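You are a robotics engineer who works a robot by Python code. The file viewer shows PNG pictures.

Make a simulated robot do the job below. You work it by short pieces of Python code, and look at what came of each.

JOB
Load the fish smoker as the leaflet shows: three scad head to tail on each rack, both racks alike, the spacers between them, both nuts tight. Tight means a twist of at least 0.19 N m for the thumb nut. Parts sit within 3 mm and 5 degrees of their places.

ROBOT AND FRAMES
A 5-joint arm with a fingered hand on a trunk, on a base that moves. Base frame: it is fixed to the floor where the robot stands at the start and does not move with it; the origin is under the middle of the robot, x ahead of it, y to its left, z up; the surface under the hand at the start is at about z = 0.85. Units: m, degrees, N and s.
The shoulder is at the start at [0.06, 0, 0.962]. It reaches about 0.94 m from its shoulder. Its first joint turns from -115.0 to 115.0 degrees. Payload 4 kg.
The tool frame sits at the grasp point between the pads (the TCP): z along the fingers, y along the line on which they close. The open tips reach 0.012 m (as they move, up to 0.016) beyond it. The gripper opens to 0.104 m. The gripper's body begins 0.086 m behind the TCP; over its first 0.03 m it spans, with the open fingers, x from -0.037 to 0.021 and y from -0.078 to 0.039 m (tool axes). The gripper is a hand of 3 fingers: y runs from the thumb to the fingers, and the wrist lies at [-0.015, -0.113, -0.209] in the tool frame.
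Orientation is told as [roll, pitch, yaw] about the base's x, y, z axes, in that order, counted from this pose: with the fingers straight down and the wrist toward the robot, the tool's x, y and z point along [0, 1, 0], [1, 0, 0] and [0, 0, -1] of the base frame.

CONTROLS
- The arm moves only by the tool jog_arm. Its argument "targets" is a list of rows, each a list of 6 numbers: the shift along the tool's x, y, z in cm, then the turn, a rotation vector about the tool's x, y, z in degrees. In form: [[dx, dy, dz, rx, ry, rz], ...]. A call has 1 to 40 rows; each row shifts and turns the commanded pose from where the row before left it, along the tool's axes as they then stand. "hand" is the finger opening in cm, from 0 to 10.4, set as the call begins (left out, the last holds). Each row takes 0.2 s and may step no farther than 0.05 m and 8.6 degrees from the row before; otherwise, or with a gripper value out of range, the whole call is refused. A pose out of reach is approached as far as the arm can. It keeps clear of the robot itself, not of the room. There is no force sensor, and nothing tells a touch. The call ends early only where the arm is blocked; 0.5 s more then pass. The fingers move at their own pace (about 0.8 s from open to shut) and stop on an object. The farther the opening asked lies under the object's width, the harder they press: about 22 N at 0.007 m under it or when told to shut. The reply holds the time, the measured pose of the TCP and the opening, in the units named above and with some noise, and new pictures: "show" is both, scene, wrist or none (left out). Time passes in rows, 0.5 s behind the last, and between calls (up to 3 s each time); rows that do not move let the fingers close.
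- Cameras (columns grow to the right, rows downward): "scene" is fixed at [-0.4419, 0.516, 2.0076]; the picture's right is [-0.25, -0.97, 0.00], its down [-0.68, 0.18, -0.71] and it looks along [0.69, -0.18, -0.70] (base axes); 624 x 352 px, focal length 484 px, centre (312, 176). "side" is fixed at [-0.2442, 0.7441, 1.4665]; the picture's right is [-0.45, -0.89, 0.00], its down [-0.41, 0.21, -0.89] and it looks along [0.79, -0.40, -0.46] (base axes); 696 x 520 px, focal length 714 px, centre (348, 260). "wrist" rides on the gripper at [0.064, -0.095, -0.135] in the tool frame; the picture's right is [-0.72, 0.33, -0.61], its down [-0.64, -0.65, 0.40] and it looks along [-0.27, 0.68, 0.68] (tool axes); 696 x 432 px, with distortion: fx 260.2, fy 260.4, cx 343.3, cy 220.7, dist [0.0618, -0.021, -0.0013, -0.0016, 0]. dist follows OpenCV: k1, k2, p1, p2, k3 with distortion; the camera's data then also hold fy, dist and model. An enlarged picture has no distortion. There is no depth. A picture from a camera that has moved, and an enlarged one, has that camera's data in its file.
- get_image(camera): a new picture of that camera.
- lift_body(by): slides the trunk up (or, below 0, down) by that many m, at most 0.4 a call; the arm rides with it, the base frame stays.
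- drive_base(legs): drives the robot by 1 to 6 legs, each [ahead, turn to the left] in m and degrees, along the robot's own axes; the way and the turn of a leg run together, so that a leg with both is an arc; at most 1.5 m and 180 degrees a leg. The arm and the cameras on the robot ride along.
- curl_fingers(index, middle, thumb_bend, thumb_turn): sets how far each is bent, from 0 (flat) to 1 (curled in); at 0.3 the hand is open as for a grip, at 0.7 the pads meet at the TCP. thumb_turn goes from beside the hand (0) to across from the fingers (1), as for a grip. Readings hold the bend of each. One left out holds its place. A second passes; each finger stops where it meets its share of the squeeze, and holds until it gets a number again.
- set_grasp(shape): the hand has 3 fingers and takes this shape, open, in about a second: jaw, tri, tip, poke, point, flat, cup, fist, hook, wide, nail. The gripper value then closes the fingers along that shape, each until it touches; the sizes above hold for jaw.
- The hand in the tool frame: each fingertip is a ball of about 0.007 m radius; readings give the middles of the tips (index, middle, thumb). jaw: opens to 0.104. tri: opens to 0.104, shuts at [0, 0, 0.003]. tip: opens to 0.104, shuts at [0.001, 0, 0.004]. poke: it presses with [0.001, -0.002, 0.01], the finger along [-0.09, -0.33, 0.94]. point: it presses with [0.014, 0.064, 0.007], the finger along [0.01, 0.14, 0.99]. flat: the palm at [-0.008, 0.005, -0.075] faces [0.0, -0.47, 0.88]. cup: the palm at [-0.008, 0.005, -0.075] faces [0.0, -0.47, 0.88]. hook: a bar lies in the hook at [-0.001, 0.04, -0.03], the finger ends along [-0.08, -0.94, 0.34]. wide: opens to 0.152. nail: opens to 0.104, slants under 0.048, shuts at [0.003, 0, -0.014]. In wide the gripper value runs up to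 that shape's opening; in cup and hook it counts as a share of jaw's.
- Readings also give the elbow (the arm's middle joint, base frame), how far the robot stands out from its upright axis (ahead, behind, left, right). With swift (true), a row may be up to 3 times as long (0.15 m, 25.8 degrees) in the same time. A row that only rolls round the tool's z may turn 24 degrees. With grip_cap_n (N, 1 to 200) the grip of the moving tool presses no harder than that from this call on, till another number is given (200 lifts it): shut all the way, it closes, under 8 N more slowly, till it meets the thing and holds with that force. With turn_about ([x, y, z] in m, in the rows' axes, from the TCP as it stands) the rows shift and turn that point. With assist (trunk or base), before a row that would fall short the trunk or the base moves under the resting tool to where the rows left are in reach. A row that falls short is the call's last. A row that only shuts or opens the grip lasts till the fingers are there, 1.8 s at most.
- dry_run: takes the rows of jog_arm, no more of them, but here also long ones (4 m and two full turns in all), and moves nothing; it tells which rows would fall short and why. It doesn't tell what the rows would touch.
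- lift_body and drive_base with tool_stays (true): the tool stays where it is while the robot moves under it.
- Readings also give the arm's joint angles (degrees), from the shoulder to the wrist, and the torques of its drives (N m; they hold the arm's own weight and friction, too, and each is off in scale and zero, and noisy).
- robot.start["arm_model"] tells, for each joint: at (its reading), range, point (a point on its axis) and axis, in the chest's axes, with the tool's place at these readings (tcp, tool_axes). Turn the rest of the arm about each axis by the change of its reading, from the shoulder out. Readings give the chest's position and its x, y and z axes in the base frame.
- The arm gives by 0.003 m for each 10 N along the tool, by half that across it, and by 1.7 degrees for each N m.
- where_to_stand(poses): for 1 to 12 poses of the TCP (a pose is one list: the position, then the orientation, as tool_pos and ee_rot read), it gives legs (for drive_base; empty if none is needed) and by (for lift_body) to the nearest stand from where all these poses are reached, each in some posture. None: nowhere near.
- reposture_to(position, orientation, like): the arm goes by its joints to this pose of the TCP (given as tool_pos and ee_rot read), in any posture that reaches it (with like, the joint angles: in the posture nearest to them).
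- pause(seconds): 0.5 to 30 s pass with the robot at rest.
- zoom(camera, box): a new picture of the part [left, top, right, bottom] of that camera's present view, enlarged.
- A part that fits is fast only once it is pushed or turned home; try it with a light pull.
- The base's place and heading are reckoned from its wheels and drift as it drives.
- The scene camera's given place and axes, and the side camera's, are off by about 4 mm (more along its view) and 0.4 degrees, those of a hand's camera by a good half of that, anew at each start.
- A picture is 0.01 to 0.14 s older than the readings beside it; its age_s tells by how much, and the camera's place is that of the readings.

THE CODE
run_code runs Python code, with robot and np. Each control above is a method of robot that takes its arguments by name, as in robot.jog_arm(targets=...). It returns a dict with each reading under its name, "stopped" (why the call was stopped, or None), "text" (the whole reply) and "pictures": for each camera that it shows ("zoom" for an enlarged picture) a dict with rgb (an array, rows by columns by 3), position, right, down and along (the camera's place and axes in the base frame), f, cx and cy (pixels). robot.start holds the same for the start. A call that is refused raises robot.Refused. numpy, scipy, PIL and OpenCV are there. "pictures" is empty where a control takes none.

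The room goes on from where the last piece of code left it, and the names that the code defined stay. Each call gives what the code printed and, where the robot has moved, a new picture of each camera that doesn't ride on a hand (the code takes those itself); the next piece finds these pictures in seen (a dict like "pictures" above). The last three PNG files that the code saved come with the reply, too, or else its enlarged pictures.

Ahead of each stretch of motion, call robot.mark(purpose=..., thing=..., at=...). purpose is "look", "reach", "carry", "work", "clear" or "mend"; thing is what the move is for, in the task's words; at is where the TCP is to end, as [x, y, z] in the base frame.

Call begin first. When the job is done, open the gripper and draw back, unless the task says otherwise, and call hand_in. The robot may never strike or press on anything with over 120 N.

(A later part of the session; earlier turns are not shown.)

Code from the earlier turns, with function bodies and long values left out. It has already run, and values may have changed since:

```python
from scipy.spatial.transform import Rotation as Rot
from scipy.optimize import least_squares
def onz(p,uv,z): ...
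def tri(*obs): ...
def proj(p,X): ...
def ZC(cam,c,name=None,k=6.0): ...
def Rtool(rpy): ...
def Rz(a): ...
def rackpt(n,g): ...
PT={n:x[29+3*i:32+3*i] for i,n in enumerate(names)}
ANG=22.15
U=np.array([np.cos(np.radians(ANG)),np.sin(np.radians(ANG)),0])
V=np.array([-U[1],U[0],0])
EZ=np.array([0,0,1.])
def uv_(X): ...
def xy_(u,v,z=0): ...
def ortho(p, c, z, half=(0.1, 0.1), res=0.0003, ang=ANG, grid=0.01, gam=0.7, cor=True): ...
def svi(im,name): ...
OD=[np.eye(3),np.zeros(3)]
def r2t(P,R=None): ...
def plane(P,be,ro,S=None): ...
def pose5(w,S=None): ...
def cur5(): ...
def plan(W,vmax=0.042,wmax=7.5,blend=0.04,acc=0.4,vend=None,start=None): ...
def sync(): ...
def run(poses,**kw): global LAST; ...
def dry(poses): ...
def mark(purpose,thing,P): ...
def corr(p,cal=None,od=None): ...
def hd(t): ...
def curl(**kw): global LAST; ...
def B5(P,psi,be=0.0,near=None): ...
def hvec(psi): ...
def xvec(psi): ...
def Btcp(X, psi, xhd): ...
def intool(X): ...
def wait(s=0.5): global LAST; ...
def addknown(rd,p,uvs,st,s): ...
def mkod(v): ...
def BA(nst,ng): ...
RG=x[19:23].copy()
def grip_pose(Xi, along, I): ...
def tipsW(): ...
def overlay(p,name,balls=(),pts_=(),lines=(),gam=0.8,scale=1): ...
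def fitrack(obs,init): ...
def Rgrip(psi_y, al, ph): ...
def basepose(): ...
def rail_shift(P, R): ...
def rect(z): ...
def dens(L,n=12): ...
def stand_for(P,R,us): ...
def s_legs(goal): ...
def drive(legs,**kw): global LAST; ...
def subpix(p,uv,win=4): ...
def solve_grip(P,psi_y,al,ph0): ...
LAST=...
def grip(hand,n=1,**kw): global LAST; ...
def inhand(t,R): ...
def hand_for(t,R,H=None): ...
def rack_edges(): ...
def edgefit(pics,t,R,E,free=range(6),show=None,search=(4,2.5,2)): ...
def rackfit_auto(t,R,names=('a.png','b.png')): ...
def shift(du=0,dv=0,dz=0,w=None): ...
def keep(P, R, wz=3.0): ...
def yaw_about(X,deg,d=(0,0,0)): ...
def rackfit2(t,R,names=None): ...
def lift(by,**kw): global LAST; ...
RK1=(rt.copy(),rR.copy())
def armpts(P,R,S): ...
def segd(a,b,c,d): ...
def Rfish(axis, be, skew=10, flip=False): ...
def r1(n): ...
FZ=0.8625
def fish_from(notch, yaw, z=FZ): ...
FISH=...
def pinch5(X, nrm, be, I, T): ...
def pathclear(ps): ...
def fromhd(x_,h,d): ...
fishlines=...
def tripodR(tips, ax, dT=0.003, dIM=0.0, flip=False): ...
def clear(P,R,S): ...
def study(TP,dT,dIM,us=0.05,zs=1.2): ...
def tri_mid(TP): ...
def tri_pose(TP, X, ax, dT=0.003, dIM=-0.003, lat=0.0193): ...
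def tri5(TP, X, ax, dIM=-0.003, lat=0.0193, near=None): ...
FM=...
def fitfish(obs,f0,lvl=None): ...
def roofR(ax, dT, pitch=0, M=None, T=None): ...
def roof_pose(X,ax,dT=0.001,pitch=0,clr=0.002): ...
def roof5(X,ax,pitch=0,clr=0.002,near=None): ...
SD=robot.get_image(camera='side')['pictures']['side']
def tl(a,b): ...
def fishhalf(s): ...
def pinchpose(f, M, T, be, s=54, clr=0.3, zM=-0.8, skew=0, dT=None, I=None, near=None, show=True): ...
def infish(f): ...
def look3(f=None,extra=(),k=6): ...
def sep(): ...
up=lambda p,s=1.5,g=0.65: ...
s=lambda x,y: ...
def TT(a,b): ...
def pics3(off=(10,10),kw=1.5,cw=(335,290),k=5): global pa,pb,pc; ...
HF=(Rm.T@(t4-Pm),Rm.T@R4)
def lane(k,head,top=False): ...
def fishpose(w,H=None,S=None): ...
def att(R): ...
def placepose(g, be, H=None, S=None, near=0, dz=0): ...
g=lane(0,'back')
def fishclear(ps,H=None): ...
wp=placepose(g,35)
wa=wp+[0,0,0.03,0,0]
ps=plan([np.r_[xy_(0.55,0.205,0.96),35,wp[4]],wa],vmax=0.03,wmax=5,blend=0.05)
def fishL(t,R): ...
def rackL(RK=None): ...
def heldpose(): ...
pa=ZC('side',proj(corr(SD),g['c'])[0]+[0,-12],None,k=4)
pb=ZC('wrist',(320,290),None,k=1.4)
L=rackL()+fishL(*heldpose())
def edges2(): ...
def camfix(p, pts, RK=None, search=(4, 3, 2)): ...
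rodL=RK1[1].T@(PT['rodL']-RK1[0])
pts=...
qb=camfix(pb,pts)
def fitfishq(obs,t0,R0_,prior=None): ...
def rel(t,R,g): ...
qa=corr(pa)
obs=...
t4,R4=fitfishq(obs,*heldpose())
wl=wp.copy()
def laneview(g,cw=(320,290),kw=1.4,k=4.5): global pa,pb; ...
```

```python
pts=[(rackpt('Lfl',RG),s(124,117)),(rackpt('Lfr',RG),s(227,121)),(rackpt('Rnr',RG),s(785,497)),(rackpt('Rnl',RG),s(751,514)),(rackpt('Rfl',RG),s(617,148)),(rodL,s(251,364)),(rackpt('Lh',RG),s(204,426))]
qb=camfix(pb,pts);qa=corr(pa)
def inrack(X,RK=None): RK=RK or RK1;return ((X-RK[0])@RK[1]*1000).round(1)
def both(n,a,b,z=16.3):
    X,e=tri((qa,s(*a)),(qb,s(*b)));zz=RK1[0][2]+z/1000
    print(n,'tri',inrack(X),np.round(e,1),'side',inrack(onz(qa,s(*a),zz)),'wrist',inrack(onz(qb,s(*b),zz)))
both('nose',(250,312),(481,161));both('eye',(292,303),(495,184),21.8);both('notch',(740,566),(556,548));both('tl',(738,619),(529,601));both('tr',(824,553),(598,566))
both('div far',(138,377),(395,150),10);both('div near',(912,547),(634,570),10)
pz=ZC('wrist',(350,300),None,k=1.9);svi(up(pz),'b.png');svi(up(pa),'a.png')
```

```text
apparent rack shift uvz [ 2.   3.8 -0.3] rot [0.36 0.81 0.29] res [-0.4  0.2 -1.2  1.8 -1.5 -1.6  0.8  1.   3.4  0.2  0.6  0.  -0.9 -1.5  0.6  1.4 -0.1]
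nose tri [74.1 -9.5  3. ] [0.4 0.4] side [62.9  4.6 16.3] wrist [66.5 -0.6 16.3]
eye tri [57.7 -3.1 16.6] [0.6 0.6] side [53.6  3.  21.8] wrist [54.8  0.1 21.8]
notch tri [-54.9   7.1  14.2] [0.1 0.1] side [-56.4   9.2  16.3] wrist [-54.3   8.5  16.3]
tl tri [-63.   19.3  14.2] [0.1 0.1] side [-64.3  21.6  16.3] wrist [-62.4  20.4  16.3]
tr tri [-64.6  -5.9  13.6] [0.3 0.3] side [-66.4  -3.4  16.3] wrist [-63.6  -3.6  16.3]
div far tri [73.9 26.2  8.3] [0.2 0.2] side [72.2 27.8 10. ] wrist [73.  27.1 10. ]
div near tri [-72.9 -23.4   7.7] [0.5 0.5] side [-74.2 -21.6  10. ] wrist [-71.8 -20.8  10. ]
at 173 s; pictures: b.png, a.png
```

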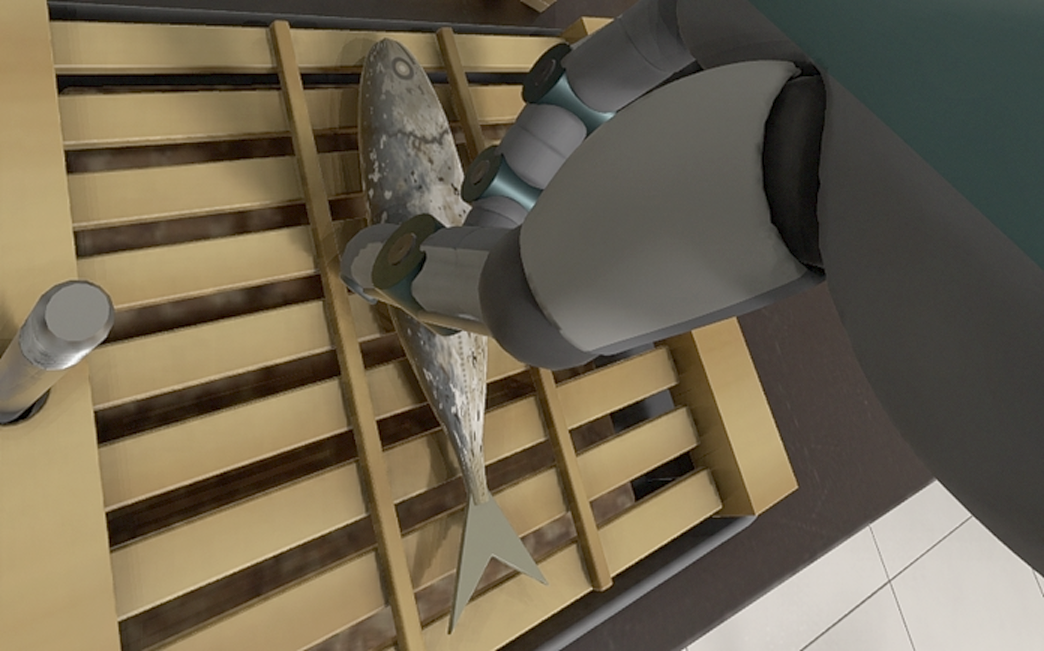

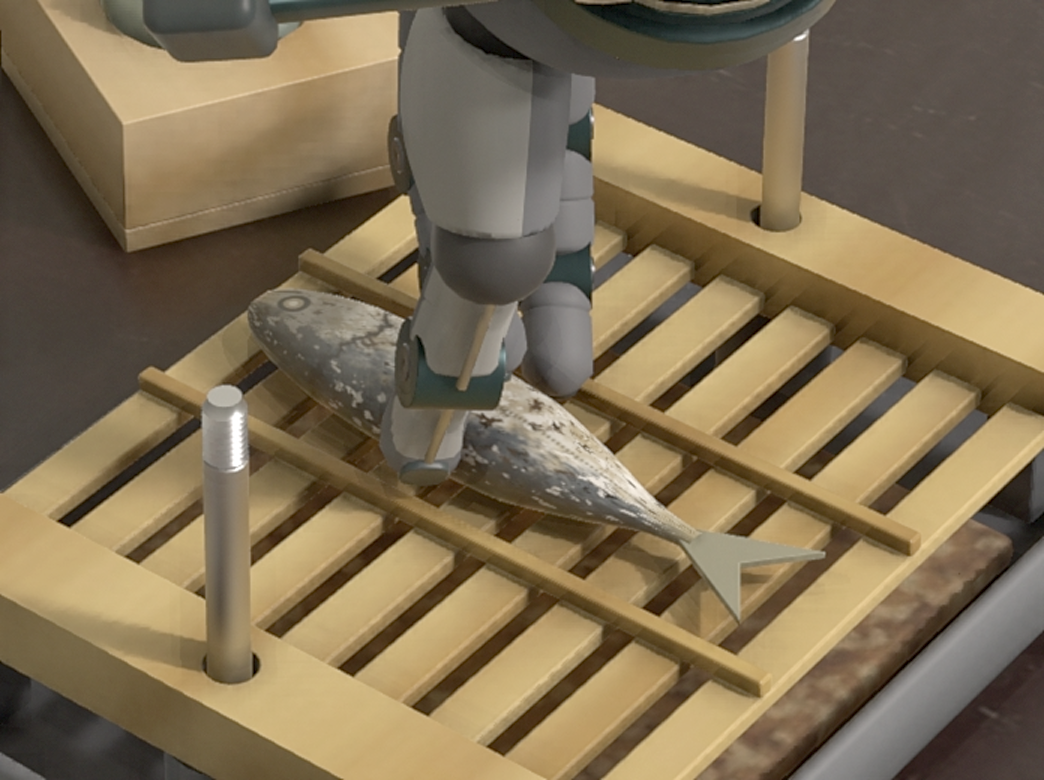

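```python
def odyaw(deg):
    B=np.r_[basepose()[:2],0];Q=Rz(deg);OD[0]=Q@OD[0];OD[1]=B+Q@(OD[1]-B)
odyaw(-0.24)
def lane(k,head,top=False):
    t,R=RK2 if top else RK1;ax=np.degrees(np.arctan2(R[1,0],R[0,0]))+(0 if head=='back' else 180)
    return dict(c=t+R@np.array([0,0.05*k,0.0143]),ax=ax)
g=lane(0,'back');print(infish(g))
def tipto(g,i,xyz,be,ro):
    tip=np.array(LAST['fingertips'][i]);X=g['c']+Rz(g['ax'])@np.array(xyz)/1000;P=X.copy()
    for k in range(5): P=X-pose5(np.r_[P,be,ro])[1]@tip
    return np.r_[P,be,ro]
def tipsat(w,g):
    P,R=pose5(w);return ((P+np.array(LAST['fingertips'])@R.T-g['c'])@Rz(g['ax'])*1000).round(1)
w=cur5();ro=w[4]-8
w1=tipto(g,2,(2,21,7.5),35,w[4]);w2=tipto(g,2,(-25,21.5,3.3),35,ro);w3=tipto(g,2,(-25,15.8,3.3),35,ro)
for k in (w1,w2,w3): print(tipsat(k,g).tolist())
ps=plan([w1,w2,w3],vmax=0.012,wmax=3,blend=0.004,vend=0.1);pathclear(ps);dry(ps)
```

```text
[[  1.9   5.5  24.1]
 [  5.9 -21.    3.1]
 [  9.5  18.5   7.7]]
[[-5.7, 8.1, 23.9], [-1.8, -18.5, 2.9], [2.0, 21.0, 7.5]]
[[-30.5, 8.9, 20.8], [-25.3, -18.4, 1.1], [-25.0, 21.5, 3.3]]
[[-30.6, 3.3, 20.8], [-25.6, -24.0, 1.1], [-25.0, 15.8, 3.3]]
clearance (0.042, 'thumb', 'rodL', 'D', 0.467, 'q6', -2) max D 0.473 q6 -4 -1
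9 rows: every row is in reach
at 173 s; pictures: scene, side
```

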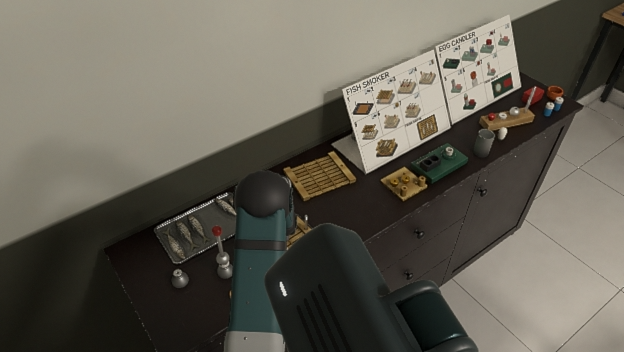

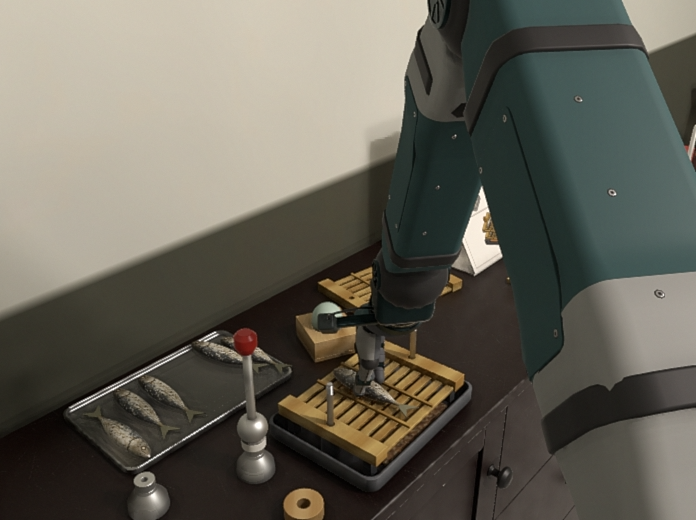

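```python
ro=w[4]-7
w2=tipto(g,2,(-25,21,4.1),35,ro);w3=tipto(g,2,(-25,15.6,4.1),35,ro)
mark('work','scad 4',w3)
run(plan([w1,w2,w3],vmax=0.012,wmax=3,blend=0.004,vend=0.1));print(infish(g))
def rackL(RK=None):
    t,R=RK or RK1;L=[[t+R@a,t+R@b] for a,b in rack_edges()]
    for y in (-0.0268,-0.0232,0.0232,0.0268): L.append([t+R@np.array([x_,y,0.008]) for x_ in (-0.0735,0.0735)])
    return L
laneview(g)
```

```text
t 175.5 stopped None | true [0.3781 0.3639 0.9023] uv [0.4874 0.1945] rpy [ -1.6   2.  -16.6] | err mm [-0.3  0.4  0.4] deg [ 0.2 -0.1  0.1]
   w 0.0064 bend [0.8, 0.67, 0.65, 0.93] tips [[0.0035, -0.0122, -0.0138], [-0.0124, 0.009, 0.0048], [0.0174, -0.0154, 0.0033]] q [112.   43.7 111.   -9.8  -3. ] tq [ -0.07 -16.14  -3.98  -0.51   0.07] trunk [-0.714, 0.276]
[[-31.2   3.5  21.9]
 [-26.6 -22.4   3. ]
 [-25.2  16.1   4.5]]
at 176 s; pictures: scene, side, a.png, b.png
```

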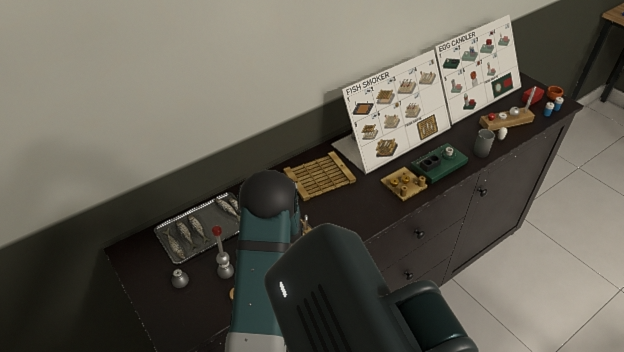

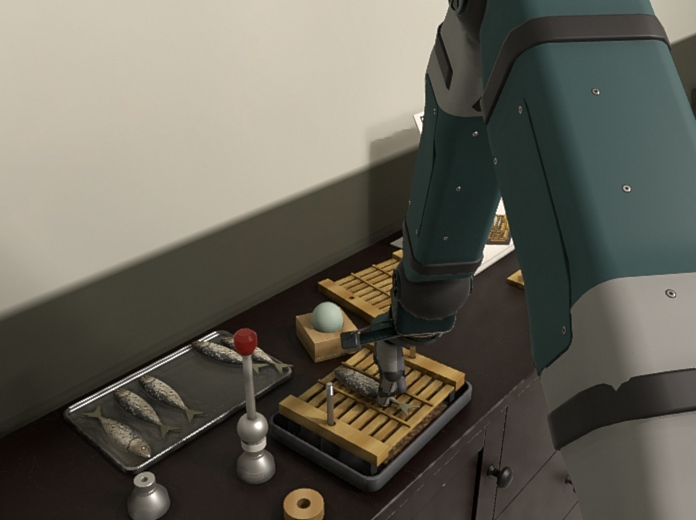

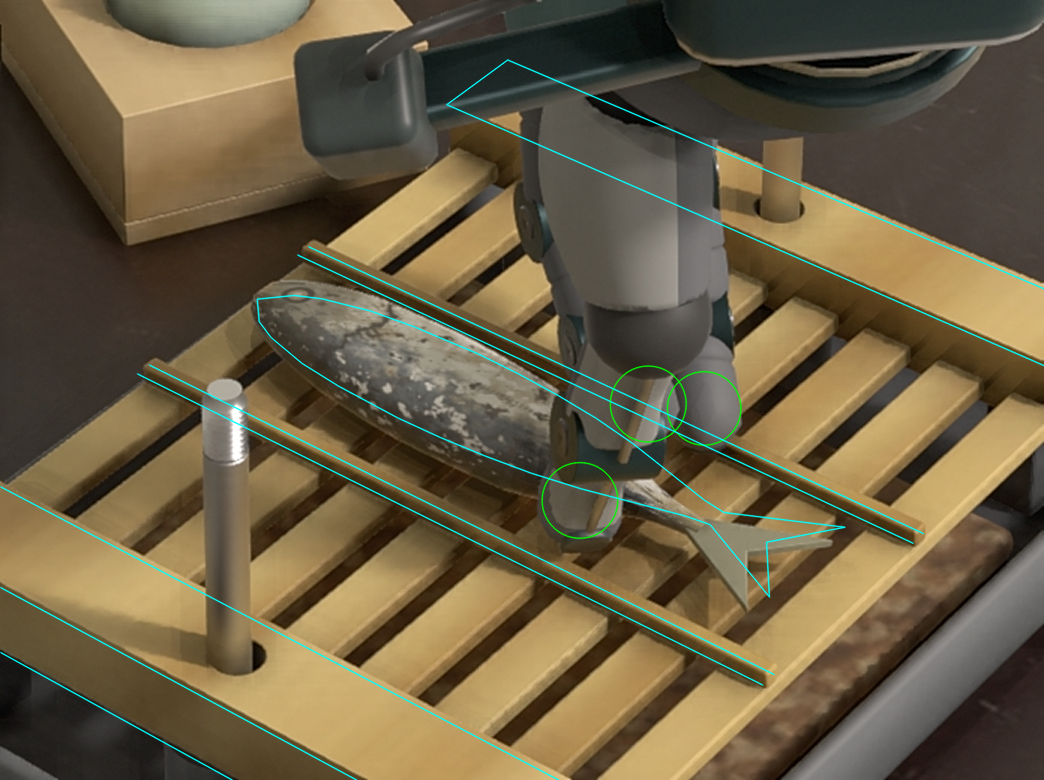

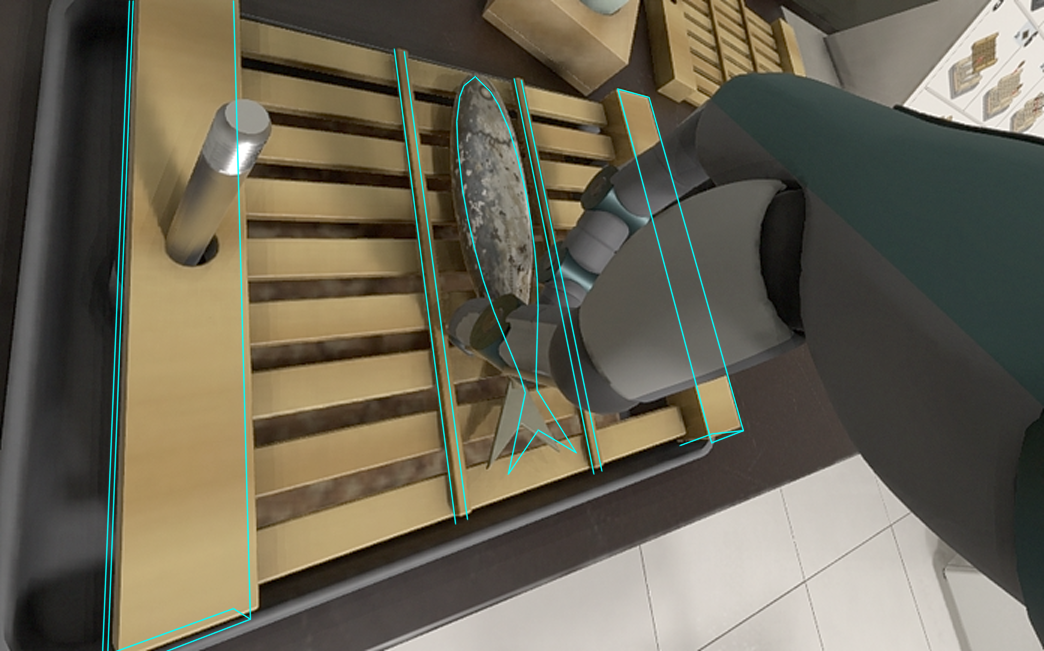

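```python
def rackedges3():
    E=rack_edges()
    for y in (-0.0268,0.0268): E.append((np.array([-0.07,y,0.008]),np.array([0.07,y,0.008])))
    return E
def refit_rack(RK,pics=None):
    cs=proj(corr(SD),RK[0])[0]
    P_=pics or [ZC('side',cs+[-45,8]),ZC('side',cs+[50,-5]),ZC('side',cs+[0,25])]
    return edgefit(P_,RK[0],RK[1],rack_edges(),free=[0,1,5],search=(8,5,3,2))
RKn=refit_rack(RK1);print((RKn[0]-RK1[0])@RK1[1]*1000);RK1=RKn;g=lane(0,'back')
rodL=RK1[1].T@(PT['rodL']-RK1[0]);print(rodL)
pts=[(rackpt('Lnl',RG),s(114,651)),(rackpt('Lnr',RG),s(258,608)),(rackpt('Rnr',RG),s(742,429)),(rackpt('Rnl',RG),s(711,442)),(rackpt('Rfl',RG),s(617,89)),(rackpt('Rfr',RG),s(650,96)),(rodL,s(245,116)),(rackpt('Lh',RG),s(194,247))][1:]
qb=camfix(pb,pts);qa=corr(pa)
both('eye',(297,293),(487,92),19.8);both('notch',(747,552),(522,425),14.3);both('tl',(748,611),(488,468),14.3);both('tr',(832,543),(562,452),14.3);both('nose',(252,303),(474,76),14.3)
svi(up(pa),'a.png');svi(up(pb),'b.png')
```

```text
edges 302 median 0.5 t [0.3979 0.3798 0.8802] yaw,far-down,left-up [24.89 -0.03  0.01]
[-0.2746 -1.0792  0.0003]
[0.0007 0.0882 0.075 ]
apparent rack shift uvz [ 1.  -0.8 -1.5] rot [-0.21 -0.07 -0.22] res [-0.2  0.7  0.5 -0.6 -0.  -1.3  0.9  0.4 -0.4  1.3  0.1  0.6 -0.3 -1.3 -0.4 -0.1 -0.7]
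eye tri [54.2  2.1 21.4] [0.2 0.2] side [55.4  0.4 19.8] wrist [55.7  0.9 19.8]
notch tri [-54.5   5.7  14.1] [0.1 0.1] side [-54.6   5.8  14.3] wrist [-54.4   6.   14.3]
tl tri [-63.2  18.5  13.2] [0.2 0.2] side [-64.   19.4  14.3] wrist [-63.   19.3  14.3]
tr tri [-64.7  -7.4  13.2] [0.2 0.2] side [-65.5  -6.   14.3] wrist [-64.7  -6.7  14.3]
nose tri [68.8 -1.8 10. ] [0. 0.] side [65.1  2.6 14.3] wrist [65.5  1.2 14.3]
at 176 s; pictures: a.png, b.png
```

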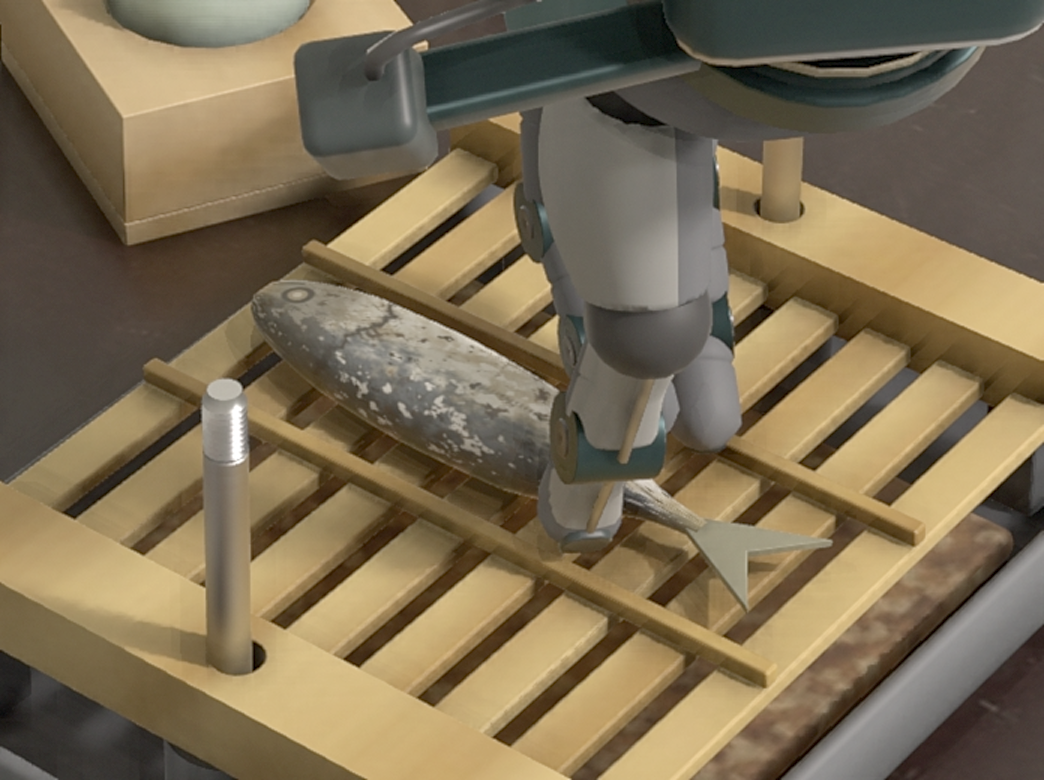

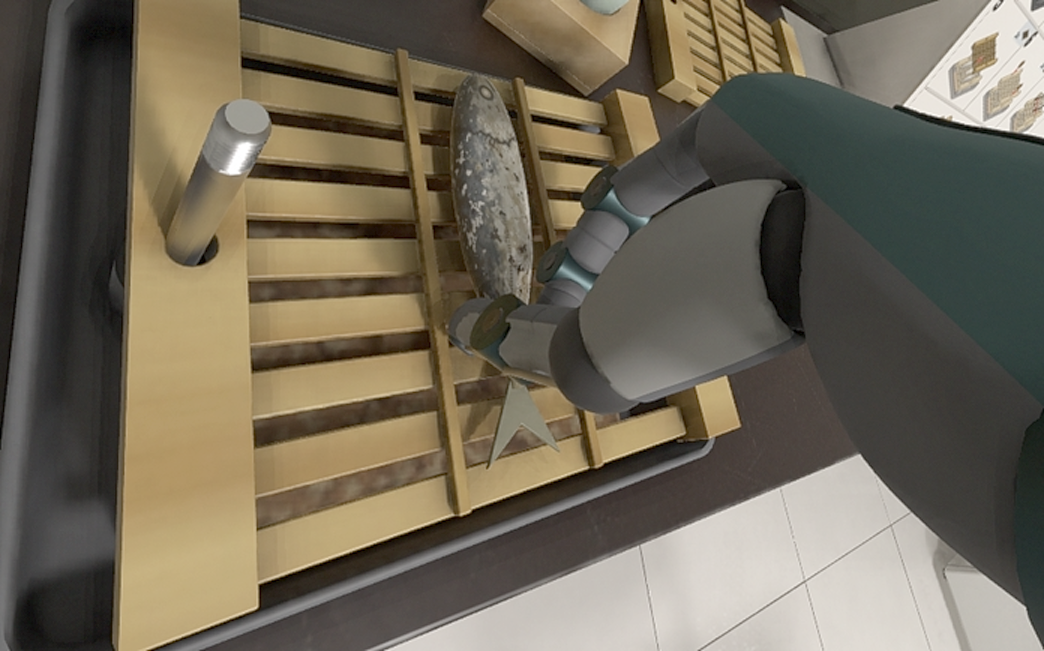

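```python
w=cur5();print(tipsat(w,g))
for d in (3,5,7,9):
    w4=tipto(g,2,(-24,13.3,4.0),35,w[4]-d);print(d,tipsat(w4,g).tolist(),'q1',basepose()[2]-plane(w4[:3],w4[3],w4[4]))
print(basepose()[2]-plane(w[:3],w[3],w[4]))
```

```text
[[-30.7   4.2  21.5]
 [-26.2 -21.8   2.7]
 [-24.7  16.7   4.1]]
3 [[-29.1, 0.9, 21.8], [-23.8, -25.2, 3.4], [-24.0, 13.3, 4.0]] q1 112.10622843504572
5 [[-28.4, 1.0, 22.0], [-22.6, -25.2, 3.9], [-24.0, 13.3, 4.0]] q1 111.90871524105908
7 [[-27.8, 1.1, 22.3], [-21.4, -25.2, 4.5], [-24.0, 13.3, 4.0]] q1 111.70797735695322
9 [[-27.1, 1.3, 22.5], [-20.1, -25.0, 5.0], [-24.0, 13.3, 4.0]] q1 111.50425835315298
112.18428276640543
at 176 s; pictures: none, as the robot has not moved
```

```python
w4=tipto(g,2,(-24,13.3,4.0),35,w[4]-6)
ps=plan([w4],vmax=0.003,wmax=2.5)
mark('work','scad 4',w4)
if dry(ps): run(ps)
print(infish(g));laneview(g)
```

```text
5 rows: every row is in reach
t 176.8 stopped None | true [0.3826 0.3626 0.9026] uv [0.4911 0.1916] rpy [ -5.1   2.5 -11.4] | err mm [ 0.2  0.7 -0.1] deg [0.1 0.2 0.1]
   w 0.0064 bend [0.8, 0.66, 0.65, 0.93] tips [[0.0035, -0.0122, -0.0138], [-0.0139, 0.0098, 0.0052], [0.0174, -0.0154, 0.0033]] q [111.6  44.  109.8  -8.6  -9.2] tq [ -0.03 -15.87  -4.08  -0.5    0.11] trunk [-0.714, 0.276]
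[[-27.6   1.5  22. ]
 [-21.8 -26.4   3.7]
 [-23.6  13.8   3.9]]
at 177 s; pictures: scene, side, a.png, b.png
```

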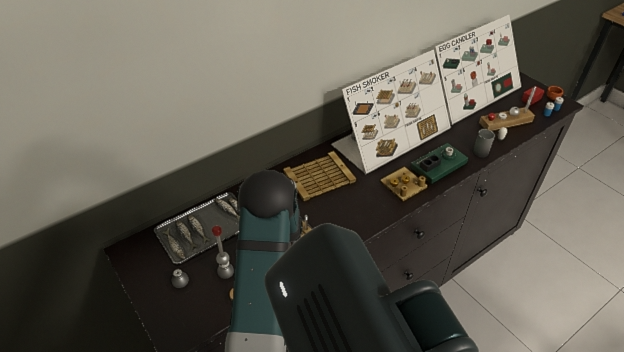

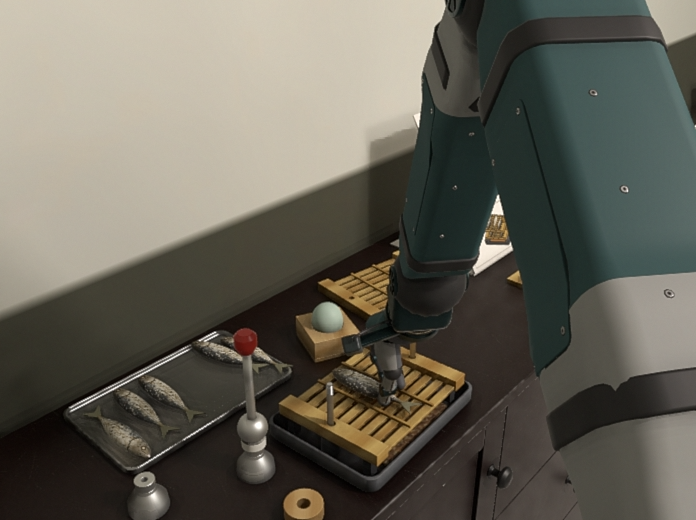

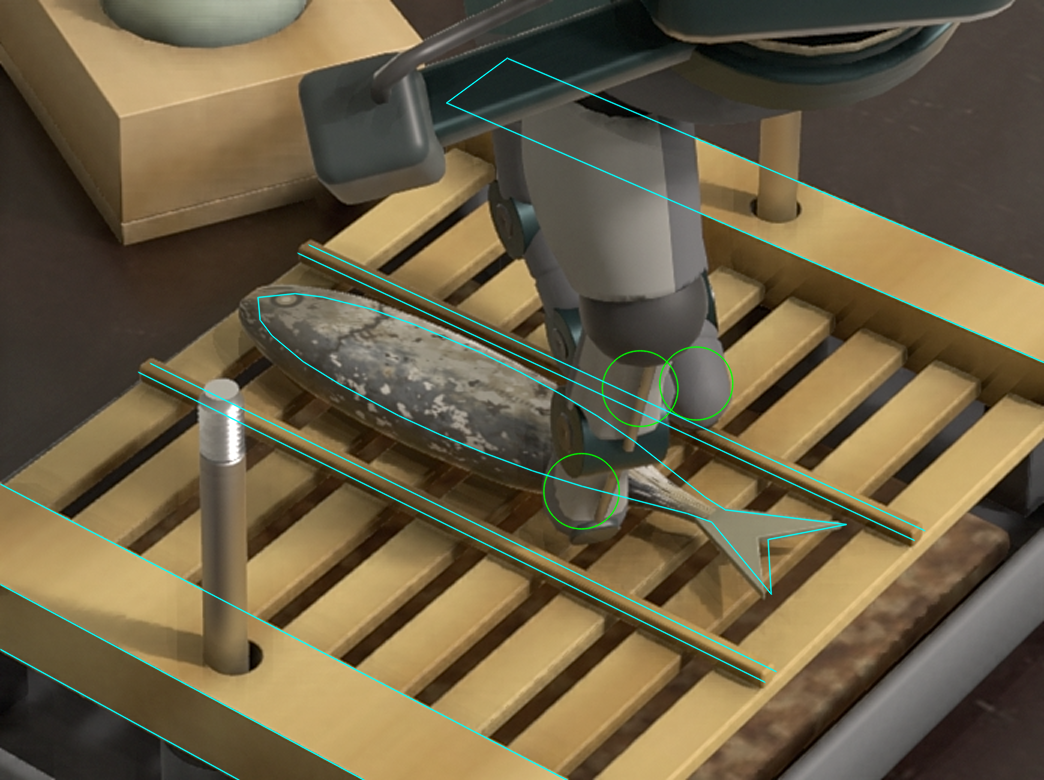

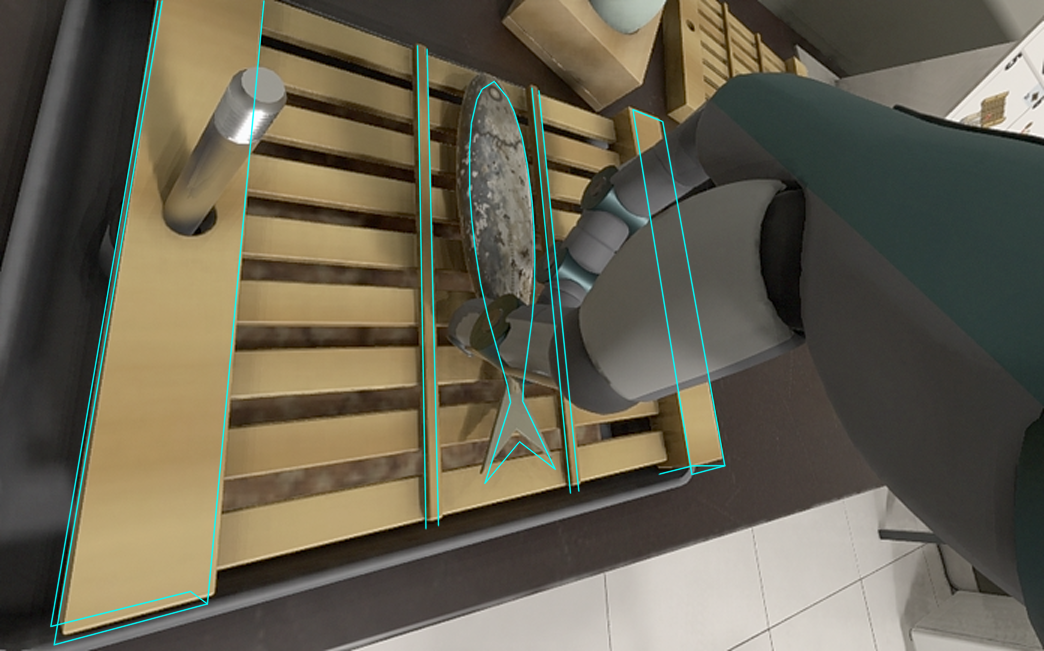

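```python
pts=[(rackpt('Lnl',RG),s(64,634)),(rackpt('Lnr',RG),s(215,596)),(rackpt('Rnr',RG),s(723,461)),(rackpt('Rnl',RG),s(691,467)),(rackpt('Rfl',RG),s(630,107)),(rackpt('Rfr',RG),s(662,119)),(rodL,s(260,88)),(rackpt('Lh',RG),s(191,215))]
qb=camfix(pb,pts);qa=corr(pa)
both('eye',(287,299),(496,93),19.8);both('notch',(765,539),(517,433),14.3);both('tl',(766,597),(481,474),14.3);both('tr',(840,526),(551,463),14.3);both('nose',(240,308),(487,73),14.3)
def racktop(q,RK=None,z=0.0143,half=(0.085,0.1),res=0.00025):
    RK=RK or RK1;return ortho(q,RK[0],RK[0][2]+z,half=half,res=res,ang=np.degrees(np.arctan2(RK[1][1,0],RK[1][0,0])),cor=False)
svi(np.hstack([racktop(qa,half=(0.085,0.06)),racktop(qb,half=(0.085,0.06))]),'a.png')
```

```text
apparent rack shift uvz [ 1.3 -0.8 -1.2] rot [-0.28 -0.09  0.36] res [ 0.3  0.5 -1.1 -0.6  0.5 -1.  -0.1  0.9  0.6 -0.  -0.8 -0.3  0.4 -0.   0.2  0.2 -0.5 -0.2 -0.6]
eye tri [54.6  3.9 20.9] [0.2 0.2] side [55.3  2.7 19.8] wrist [55.7  3.  19.8]
notch tri [-55.1  -0.1  13.6] [0.3 0.3] side [-55.6   0.3  14.3] wrist [-55.    0.8  14.3]
tl tri [-64.2  13.   13.3] [0.2 0.2] side [-64.9  13.8  14.3] wrist [-64.   13.9  14.3]
tr tri [-64.7 -10.8  14.7] [0.1 0.1] side [-64.5 -11.3  14.3] wrist [-64.7 -11.   14.3]
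nose tri [72.6 -3.1  6.8] [0.5 0.5] side [65.4  5.  14.3] wrist [67.2  2.2 14.3]
at 177 s; pictures: a.png
```

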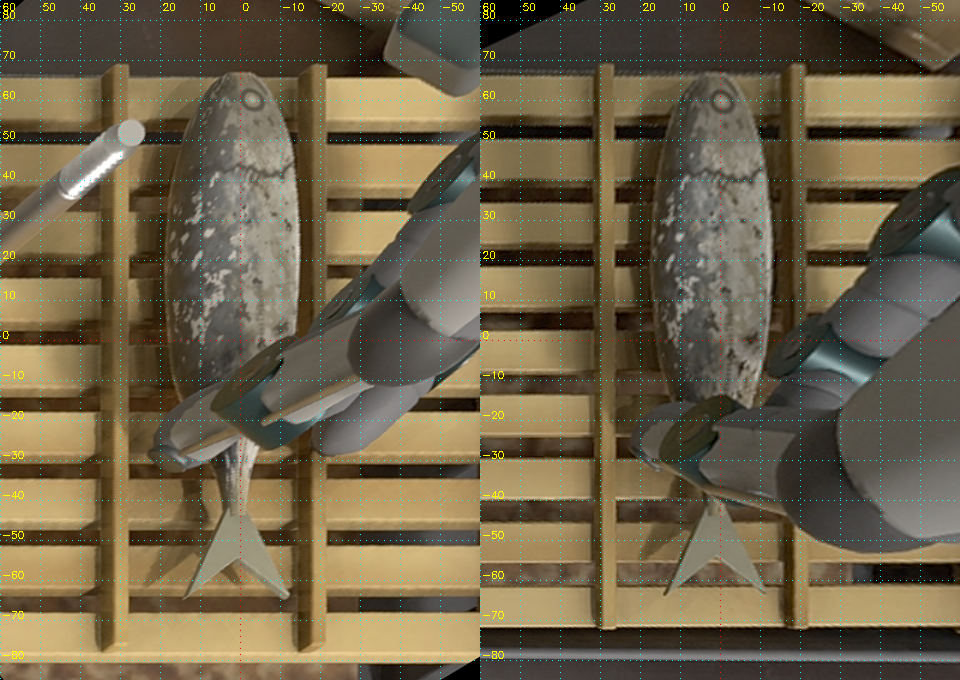

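```python
FISH[2]=fish_from((-53.8,117.7),-1.5);f=FISH[2]
MU=[-10.7,0.5,-0.8];TU=[24,-9.5,2]
for be in (25,29,33): wg=pinchpose(f,MU,TU,be,s=54,clr=-1,zM=0.2)
w=cur5();w0=w.copy();w0[:3]+=0.003*xvec(g['ax'])+0.004*EZ;w1=w0.copy();w1[2]=0.965;w1[:3]+=0.02*U+0.005*V
ps=plan([w0,w1],vmax=0.03,blend=0.01);pathclear(ps)
mark('clear','scad 4',w1)
if dry(ps): run(ps,grip_cap_n=200)
wg=pinchpose(f,MU,TU,29,s=54,clr=-1,zM=0.2)
mark('reach','scad 2',wg)
curl(index=1.0,middle=0.738,thumb_bend=0.68,thumb_turn=0.765)
ps=plan([np.r_[xy_(0.68,0.235,0.975),32,wg[4]/2],wg+[0,0,0.075,0,0],wg+[0,0,0.028,0,0]],vmax=0.04,blend=0.07);pathclear(ps)
if dry(ps): run(ps)
sep();print(infish(f))
def trayview(c,half=(0.085,0.085),cw=(315,290),kw=1.6):
    global pa,pb
    pb=ZC('wrist',cw,None,k=kw);pa=ZC('side',proj(corr(SD),c)[0],None,k=4.5)
    svi(np.hstack([ortho(pb,c,FZ,half=half,res=0.00025),ortho(pa,c,FZ,half=half,res=0.00025)]),'a.png')
trayview(xy_(0.735,0.40,FZ));overlay(pb,'b.png',lines=fishlines(f)+fishlines(FISH[3]),balls=tipsW(),scale=1.5)
```

```text
w [ 0.5469  0.6468  0.8624 25.      4.3437] M [ 11.  -18.5   0.2] T [11.  17.7  0.7] skew 0.0
w [ 0.5469  0.6468  0.8624 29.      4.3652] M [ 11.  -18.5   0.2] T [11.  17.7  0.1] skew 0.0
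w [ 0.547   0.6468  0.8624 33.      4.3209] M [ 11.  -18.5   0.2] T [11.  17.7 -0.5] skew -0.0
clearance (0.051, 'thumb', 'rodL', 'D', 0.458, 'q6', -3) max D 0.463 q6 -3 5
5 rows: every row is in reach
t 178.0 stopped None | true [0.3953 0.3772 0.9653] uv [0.5083 0.2003] rpy [-5.3  2.4 -9.4] | err mm [-2.5  0.4  0.3] deg [-0.1  0.1  0.2]
   w 0.0064 bend [0.8, 0.66, 0.65, 0.93] tips [[0.0035, -0.0122, -0.0138], [-0.0139, 0.0098, 0.0052], [0.0174, -0.0154, 0.0033]] q [109.8  36.4 109.4  -0.8  -9.2] tq [ -0.6  -15.44  -5.11  -0.47   0.13] trunk [-0.714, 0.276]
w [ 0.5469  0.6468  0.8624 29.      4.3604] M [ 11.  -18.5   0.2] T [11.  17.7  0.1] skew -0.0
bend [0.87, 0.73, 0.69, 0.83] w 0.025 stopped None tips [[0.0032, -0.0179, -0.0305], [-0.0105, 0.0007, -0.0006], [0.0298, -0.0129, 0.0007]]
   x,h,d [[3.2, 4.1, -35.1], [-10.5, 0.9, -0.1], [29.8, -10.7, -7.2]]
clearance (0.056, 'cam', 'pinhead', 'D', 0.515, 'q6', 13) max D 0.626 q6 6 29
12 rows: every row is in reach
t 182.2 stopped None | true [0.5474 0.6455 0.8906] uv [0.7503 0.3915] rpy [2.3 8.  4. ] | err mm [ 0.4 -1.3  0.2] deg [ 0.2 -0.  -0.4]
   w 0.0488 bend [1.0, 0.73, 0.69, 0.81] tips [[0.0058, -0.0048, -0.0586], [-0.0105, 0.0007, -0.0006], [0.0298, -0.0129, 0.0007]] q [85.1 65.1 64.5 21.4  4.6] tq [  0.15 -22.06  -6.15  -0.54   0.15] trunk [-0.714, 0.276]
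   sep 42.6 tips [[5.8, -4.8, -58.6], [-10.5, 0.7, -0.6], [29.8, -12.9, 0.7]] tq [  0.15 -22.06  -6.15  -0.54   0.15]
[[ 17.7  -7.1  87. ]
 [ 11.1 -19.7  28.2]
 [  9.8  22.8  30.4]]
at 182 s; pictures: scene, side, a.png, b.png
```

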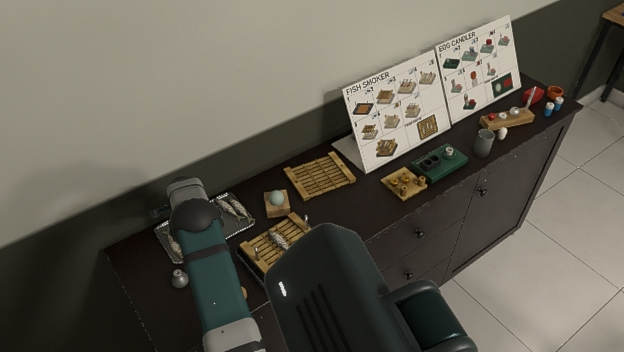

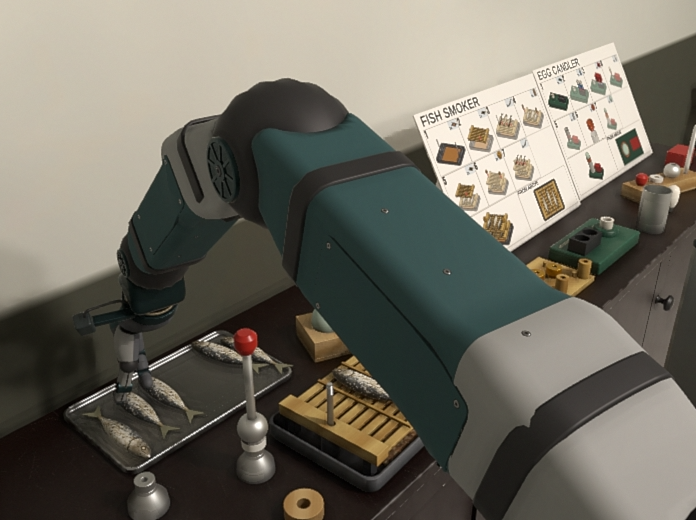

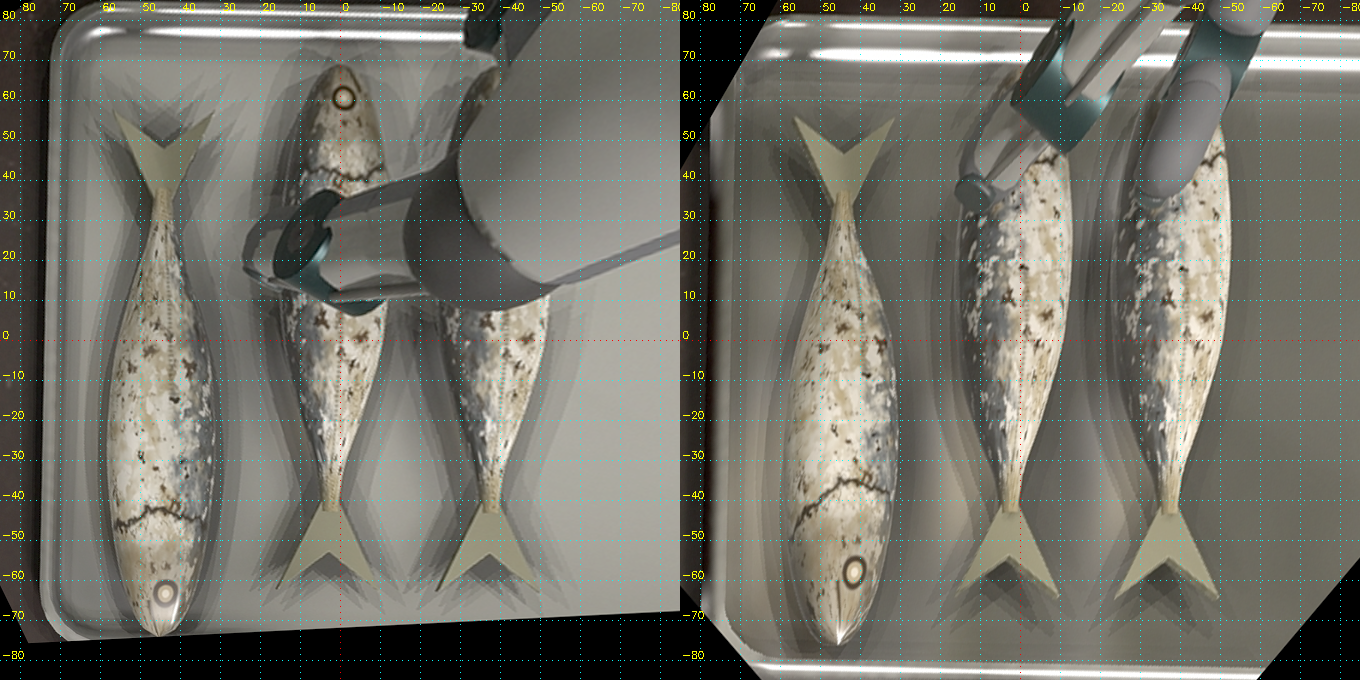

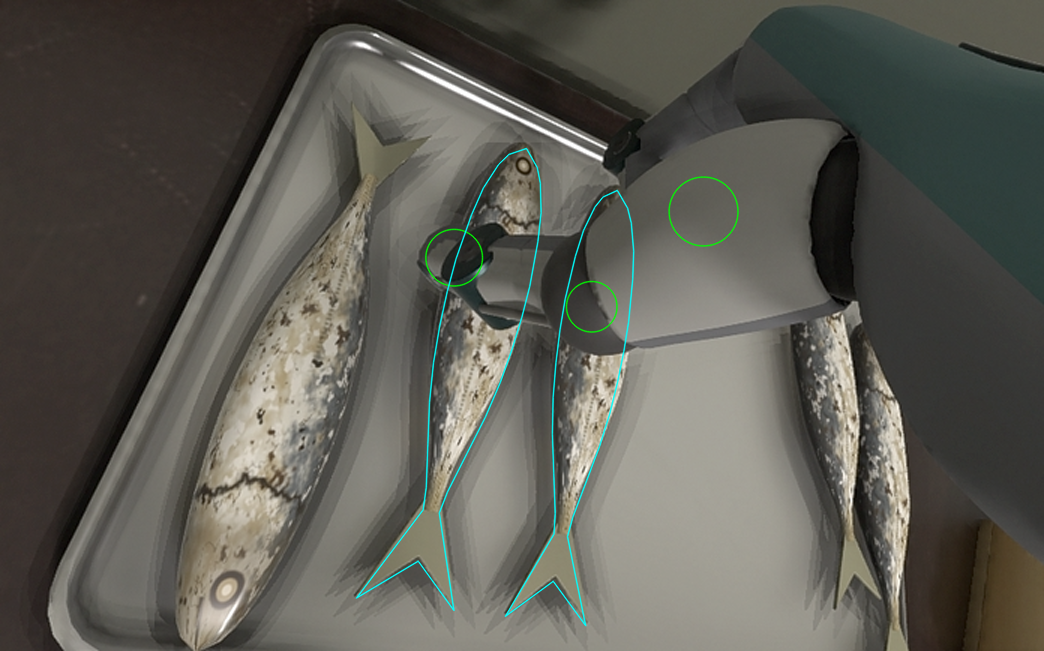

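```python
wg=pinchpose(f,[-10.5,0.7,-0.6],TU,28,s=54.5,clr=0.3,zM=0.2)
run(plan([wg+[0,0,0.016,0,0],wg],vmax=0.014,vend=0.2),grip_cap_n=12);print(infish(f))
curl(thumb_bend=0.70,thumb_turn=0.915);sep()
wait(0.5);sep();print(infish(f));a,b=look3(f)
```

```text
w [ 0.5468  0.6452  0.8626 28.      4.6016] M [ 10.5 -19.8   0.2] T [10.5 16.3  0.5] skew -0.0
t 183.8 stopped None | true [0.5475 0.6448 0.8623] uv [0.7502 0.3908] rpy [2.3 9.  4. ] | err mm [ 0.7 -0.4 -0.3] deg [ 0.1 -0.1 -0.1]
   w 0.0481 bend [1.0, 0.73, 0.36, 0.8] tips [[0.0058, -0.0048, -0.0586], [-0.0099, 0.0008, -0.0015], [0.0286, -0.0147, -0.0003]] q [85.2 68.9 61.6 21.4  4.7] tq [  0.16 -22.23  -5.7   -0.4    0.11] trunk [-0.714, 0.276]
[[ 18.5  -8.1  58.6]
 [ 11.4 -19.9   0.8]
 [  7.8  21.4   3.5]]
bend [1.0, 0.71, 0.7, 0.92] w 0.0481 stopped None tips [[0.0058, -0.0048, -0.0586], [-0.0099, 0.0059, 0.0001], [0.0194, -0.0114, 0.0035]]
   x,h,d [[5.8, 31.4, -49.7], [-9.9, 4.7, 3.6], [19.4, -11.2, -4.1]]
   sep 34.2 tips [[5.8, -4.8, -58.6], [-9.9, 5.9, 0.1], [19.4, -11.4, 3.5]] tq [  0.02 -18.5   -4.27   0.08   0.08]
t 185.6 bend [1.0, 0.71, 0.7, 0.92] x,h,d [[5.8, 31.4, -49.7], [-9.9, 4.7, 3.6], [18.8, -11.2, -3.6]]
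   sep 33.6 tips [[5.8, -4.8, -58.6], [-9.9, 5.9, 0.1], [18.8, -11.1, 3.8]] tq [ -0.54 -17.28  -4.44   0.05   0.06]
[[ 19.4  -5.8  62.1]
 [ 16.9 -18.9   1.9]
 [  8.8  13.7   2. ]]
at 186 s; pictures: scene, side, a.png, b.png
```

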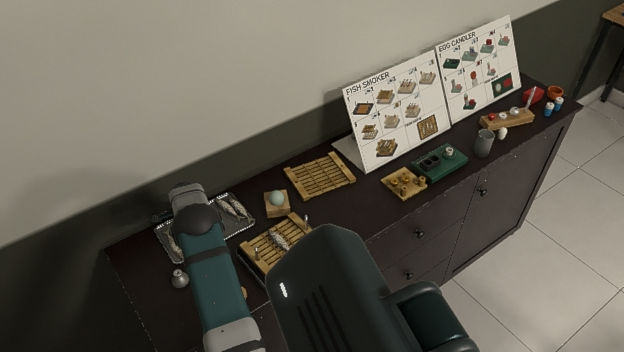

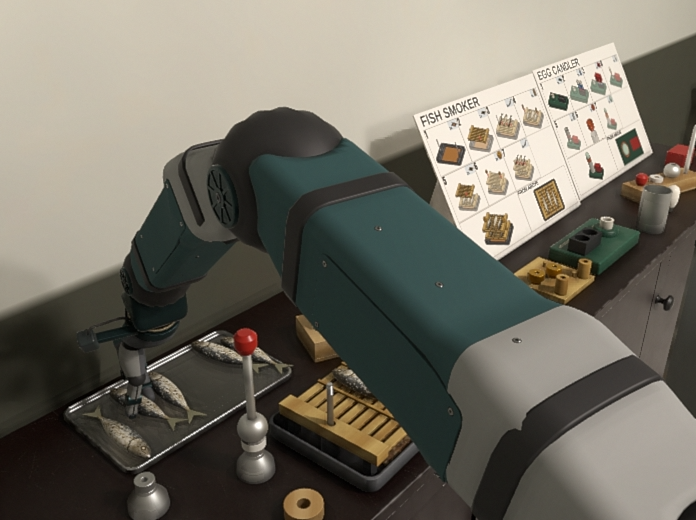

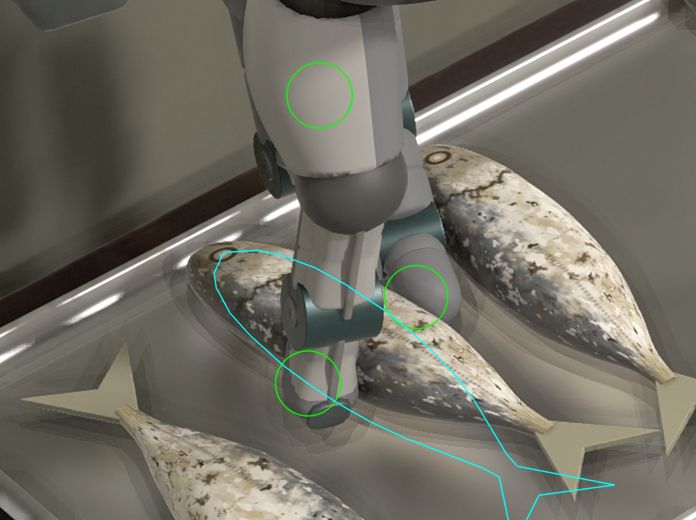

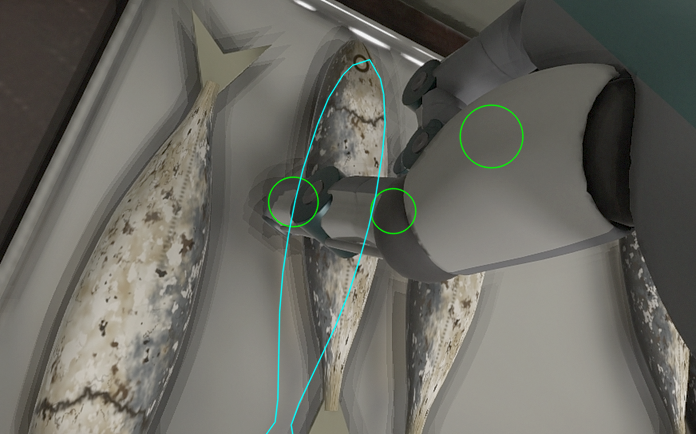

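```python
w=cur5();w1=w+[0,0,0.008,0,5];w2=w+[0,0,0.035,0,9]
mark('carry','scad 2',w2)
run(plan([w1,w2],vmax=0.012,wmax=3,blend=0.005));sep();pics3(off=(5,5))
```

```text
t 187.1 stopped None | true [0.547  0.645  0.8969] uv [0.7498 0.3912] rpy [ 6.4  9.5 -3.5] | err mm [ 0.1 -0.2 -0.7] deg [-0.1 -0.1  0.1]
   w 0.0483 bend [1.0, 0.71, 0.7, 0.92] tips [[0.0058, -0.0048, -0.0586], [-0.0101, 0.0053, 0.0013], [0.0182, -0.0109, 0.0043]] q [85.6 64.2 65.  22.6 13.4] tq [  0.09 -20.91  -6.49  -0.38   0.11] trunk [-0.714, 0.276]
   sep 32.7 tips [[5.8, -4.8, -58.6], [-10.1, 5.3, 1.3], [18.2, -10.9, 4.3]] tq [  0.09 -20.91  -6.49  -0.38   0.11]
at 187 s; pictures: scene, side, a.png, b.png
```

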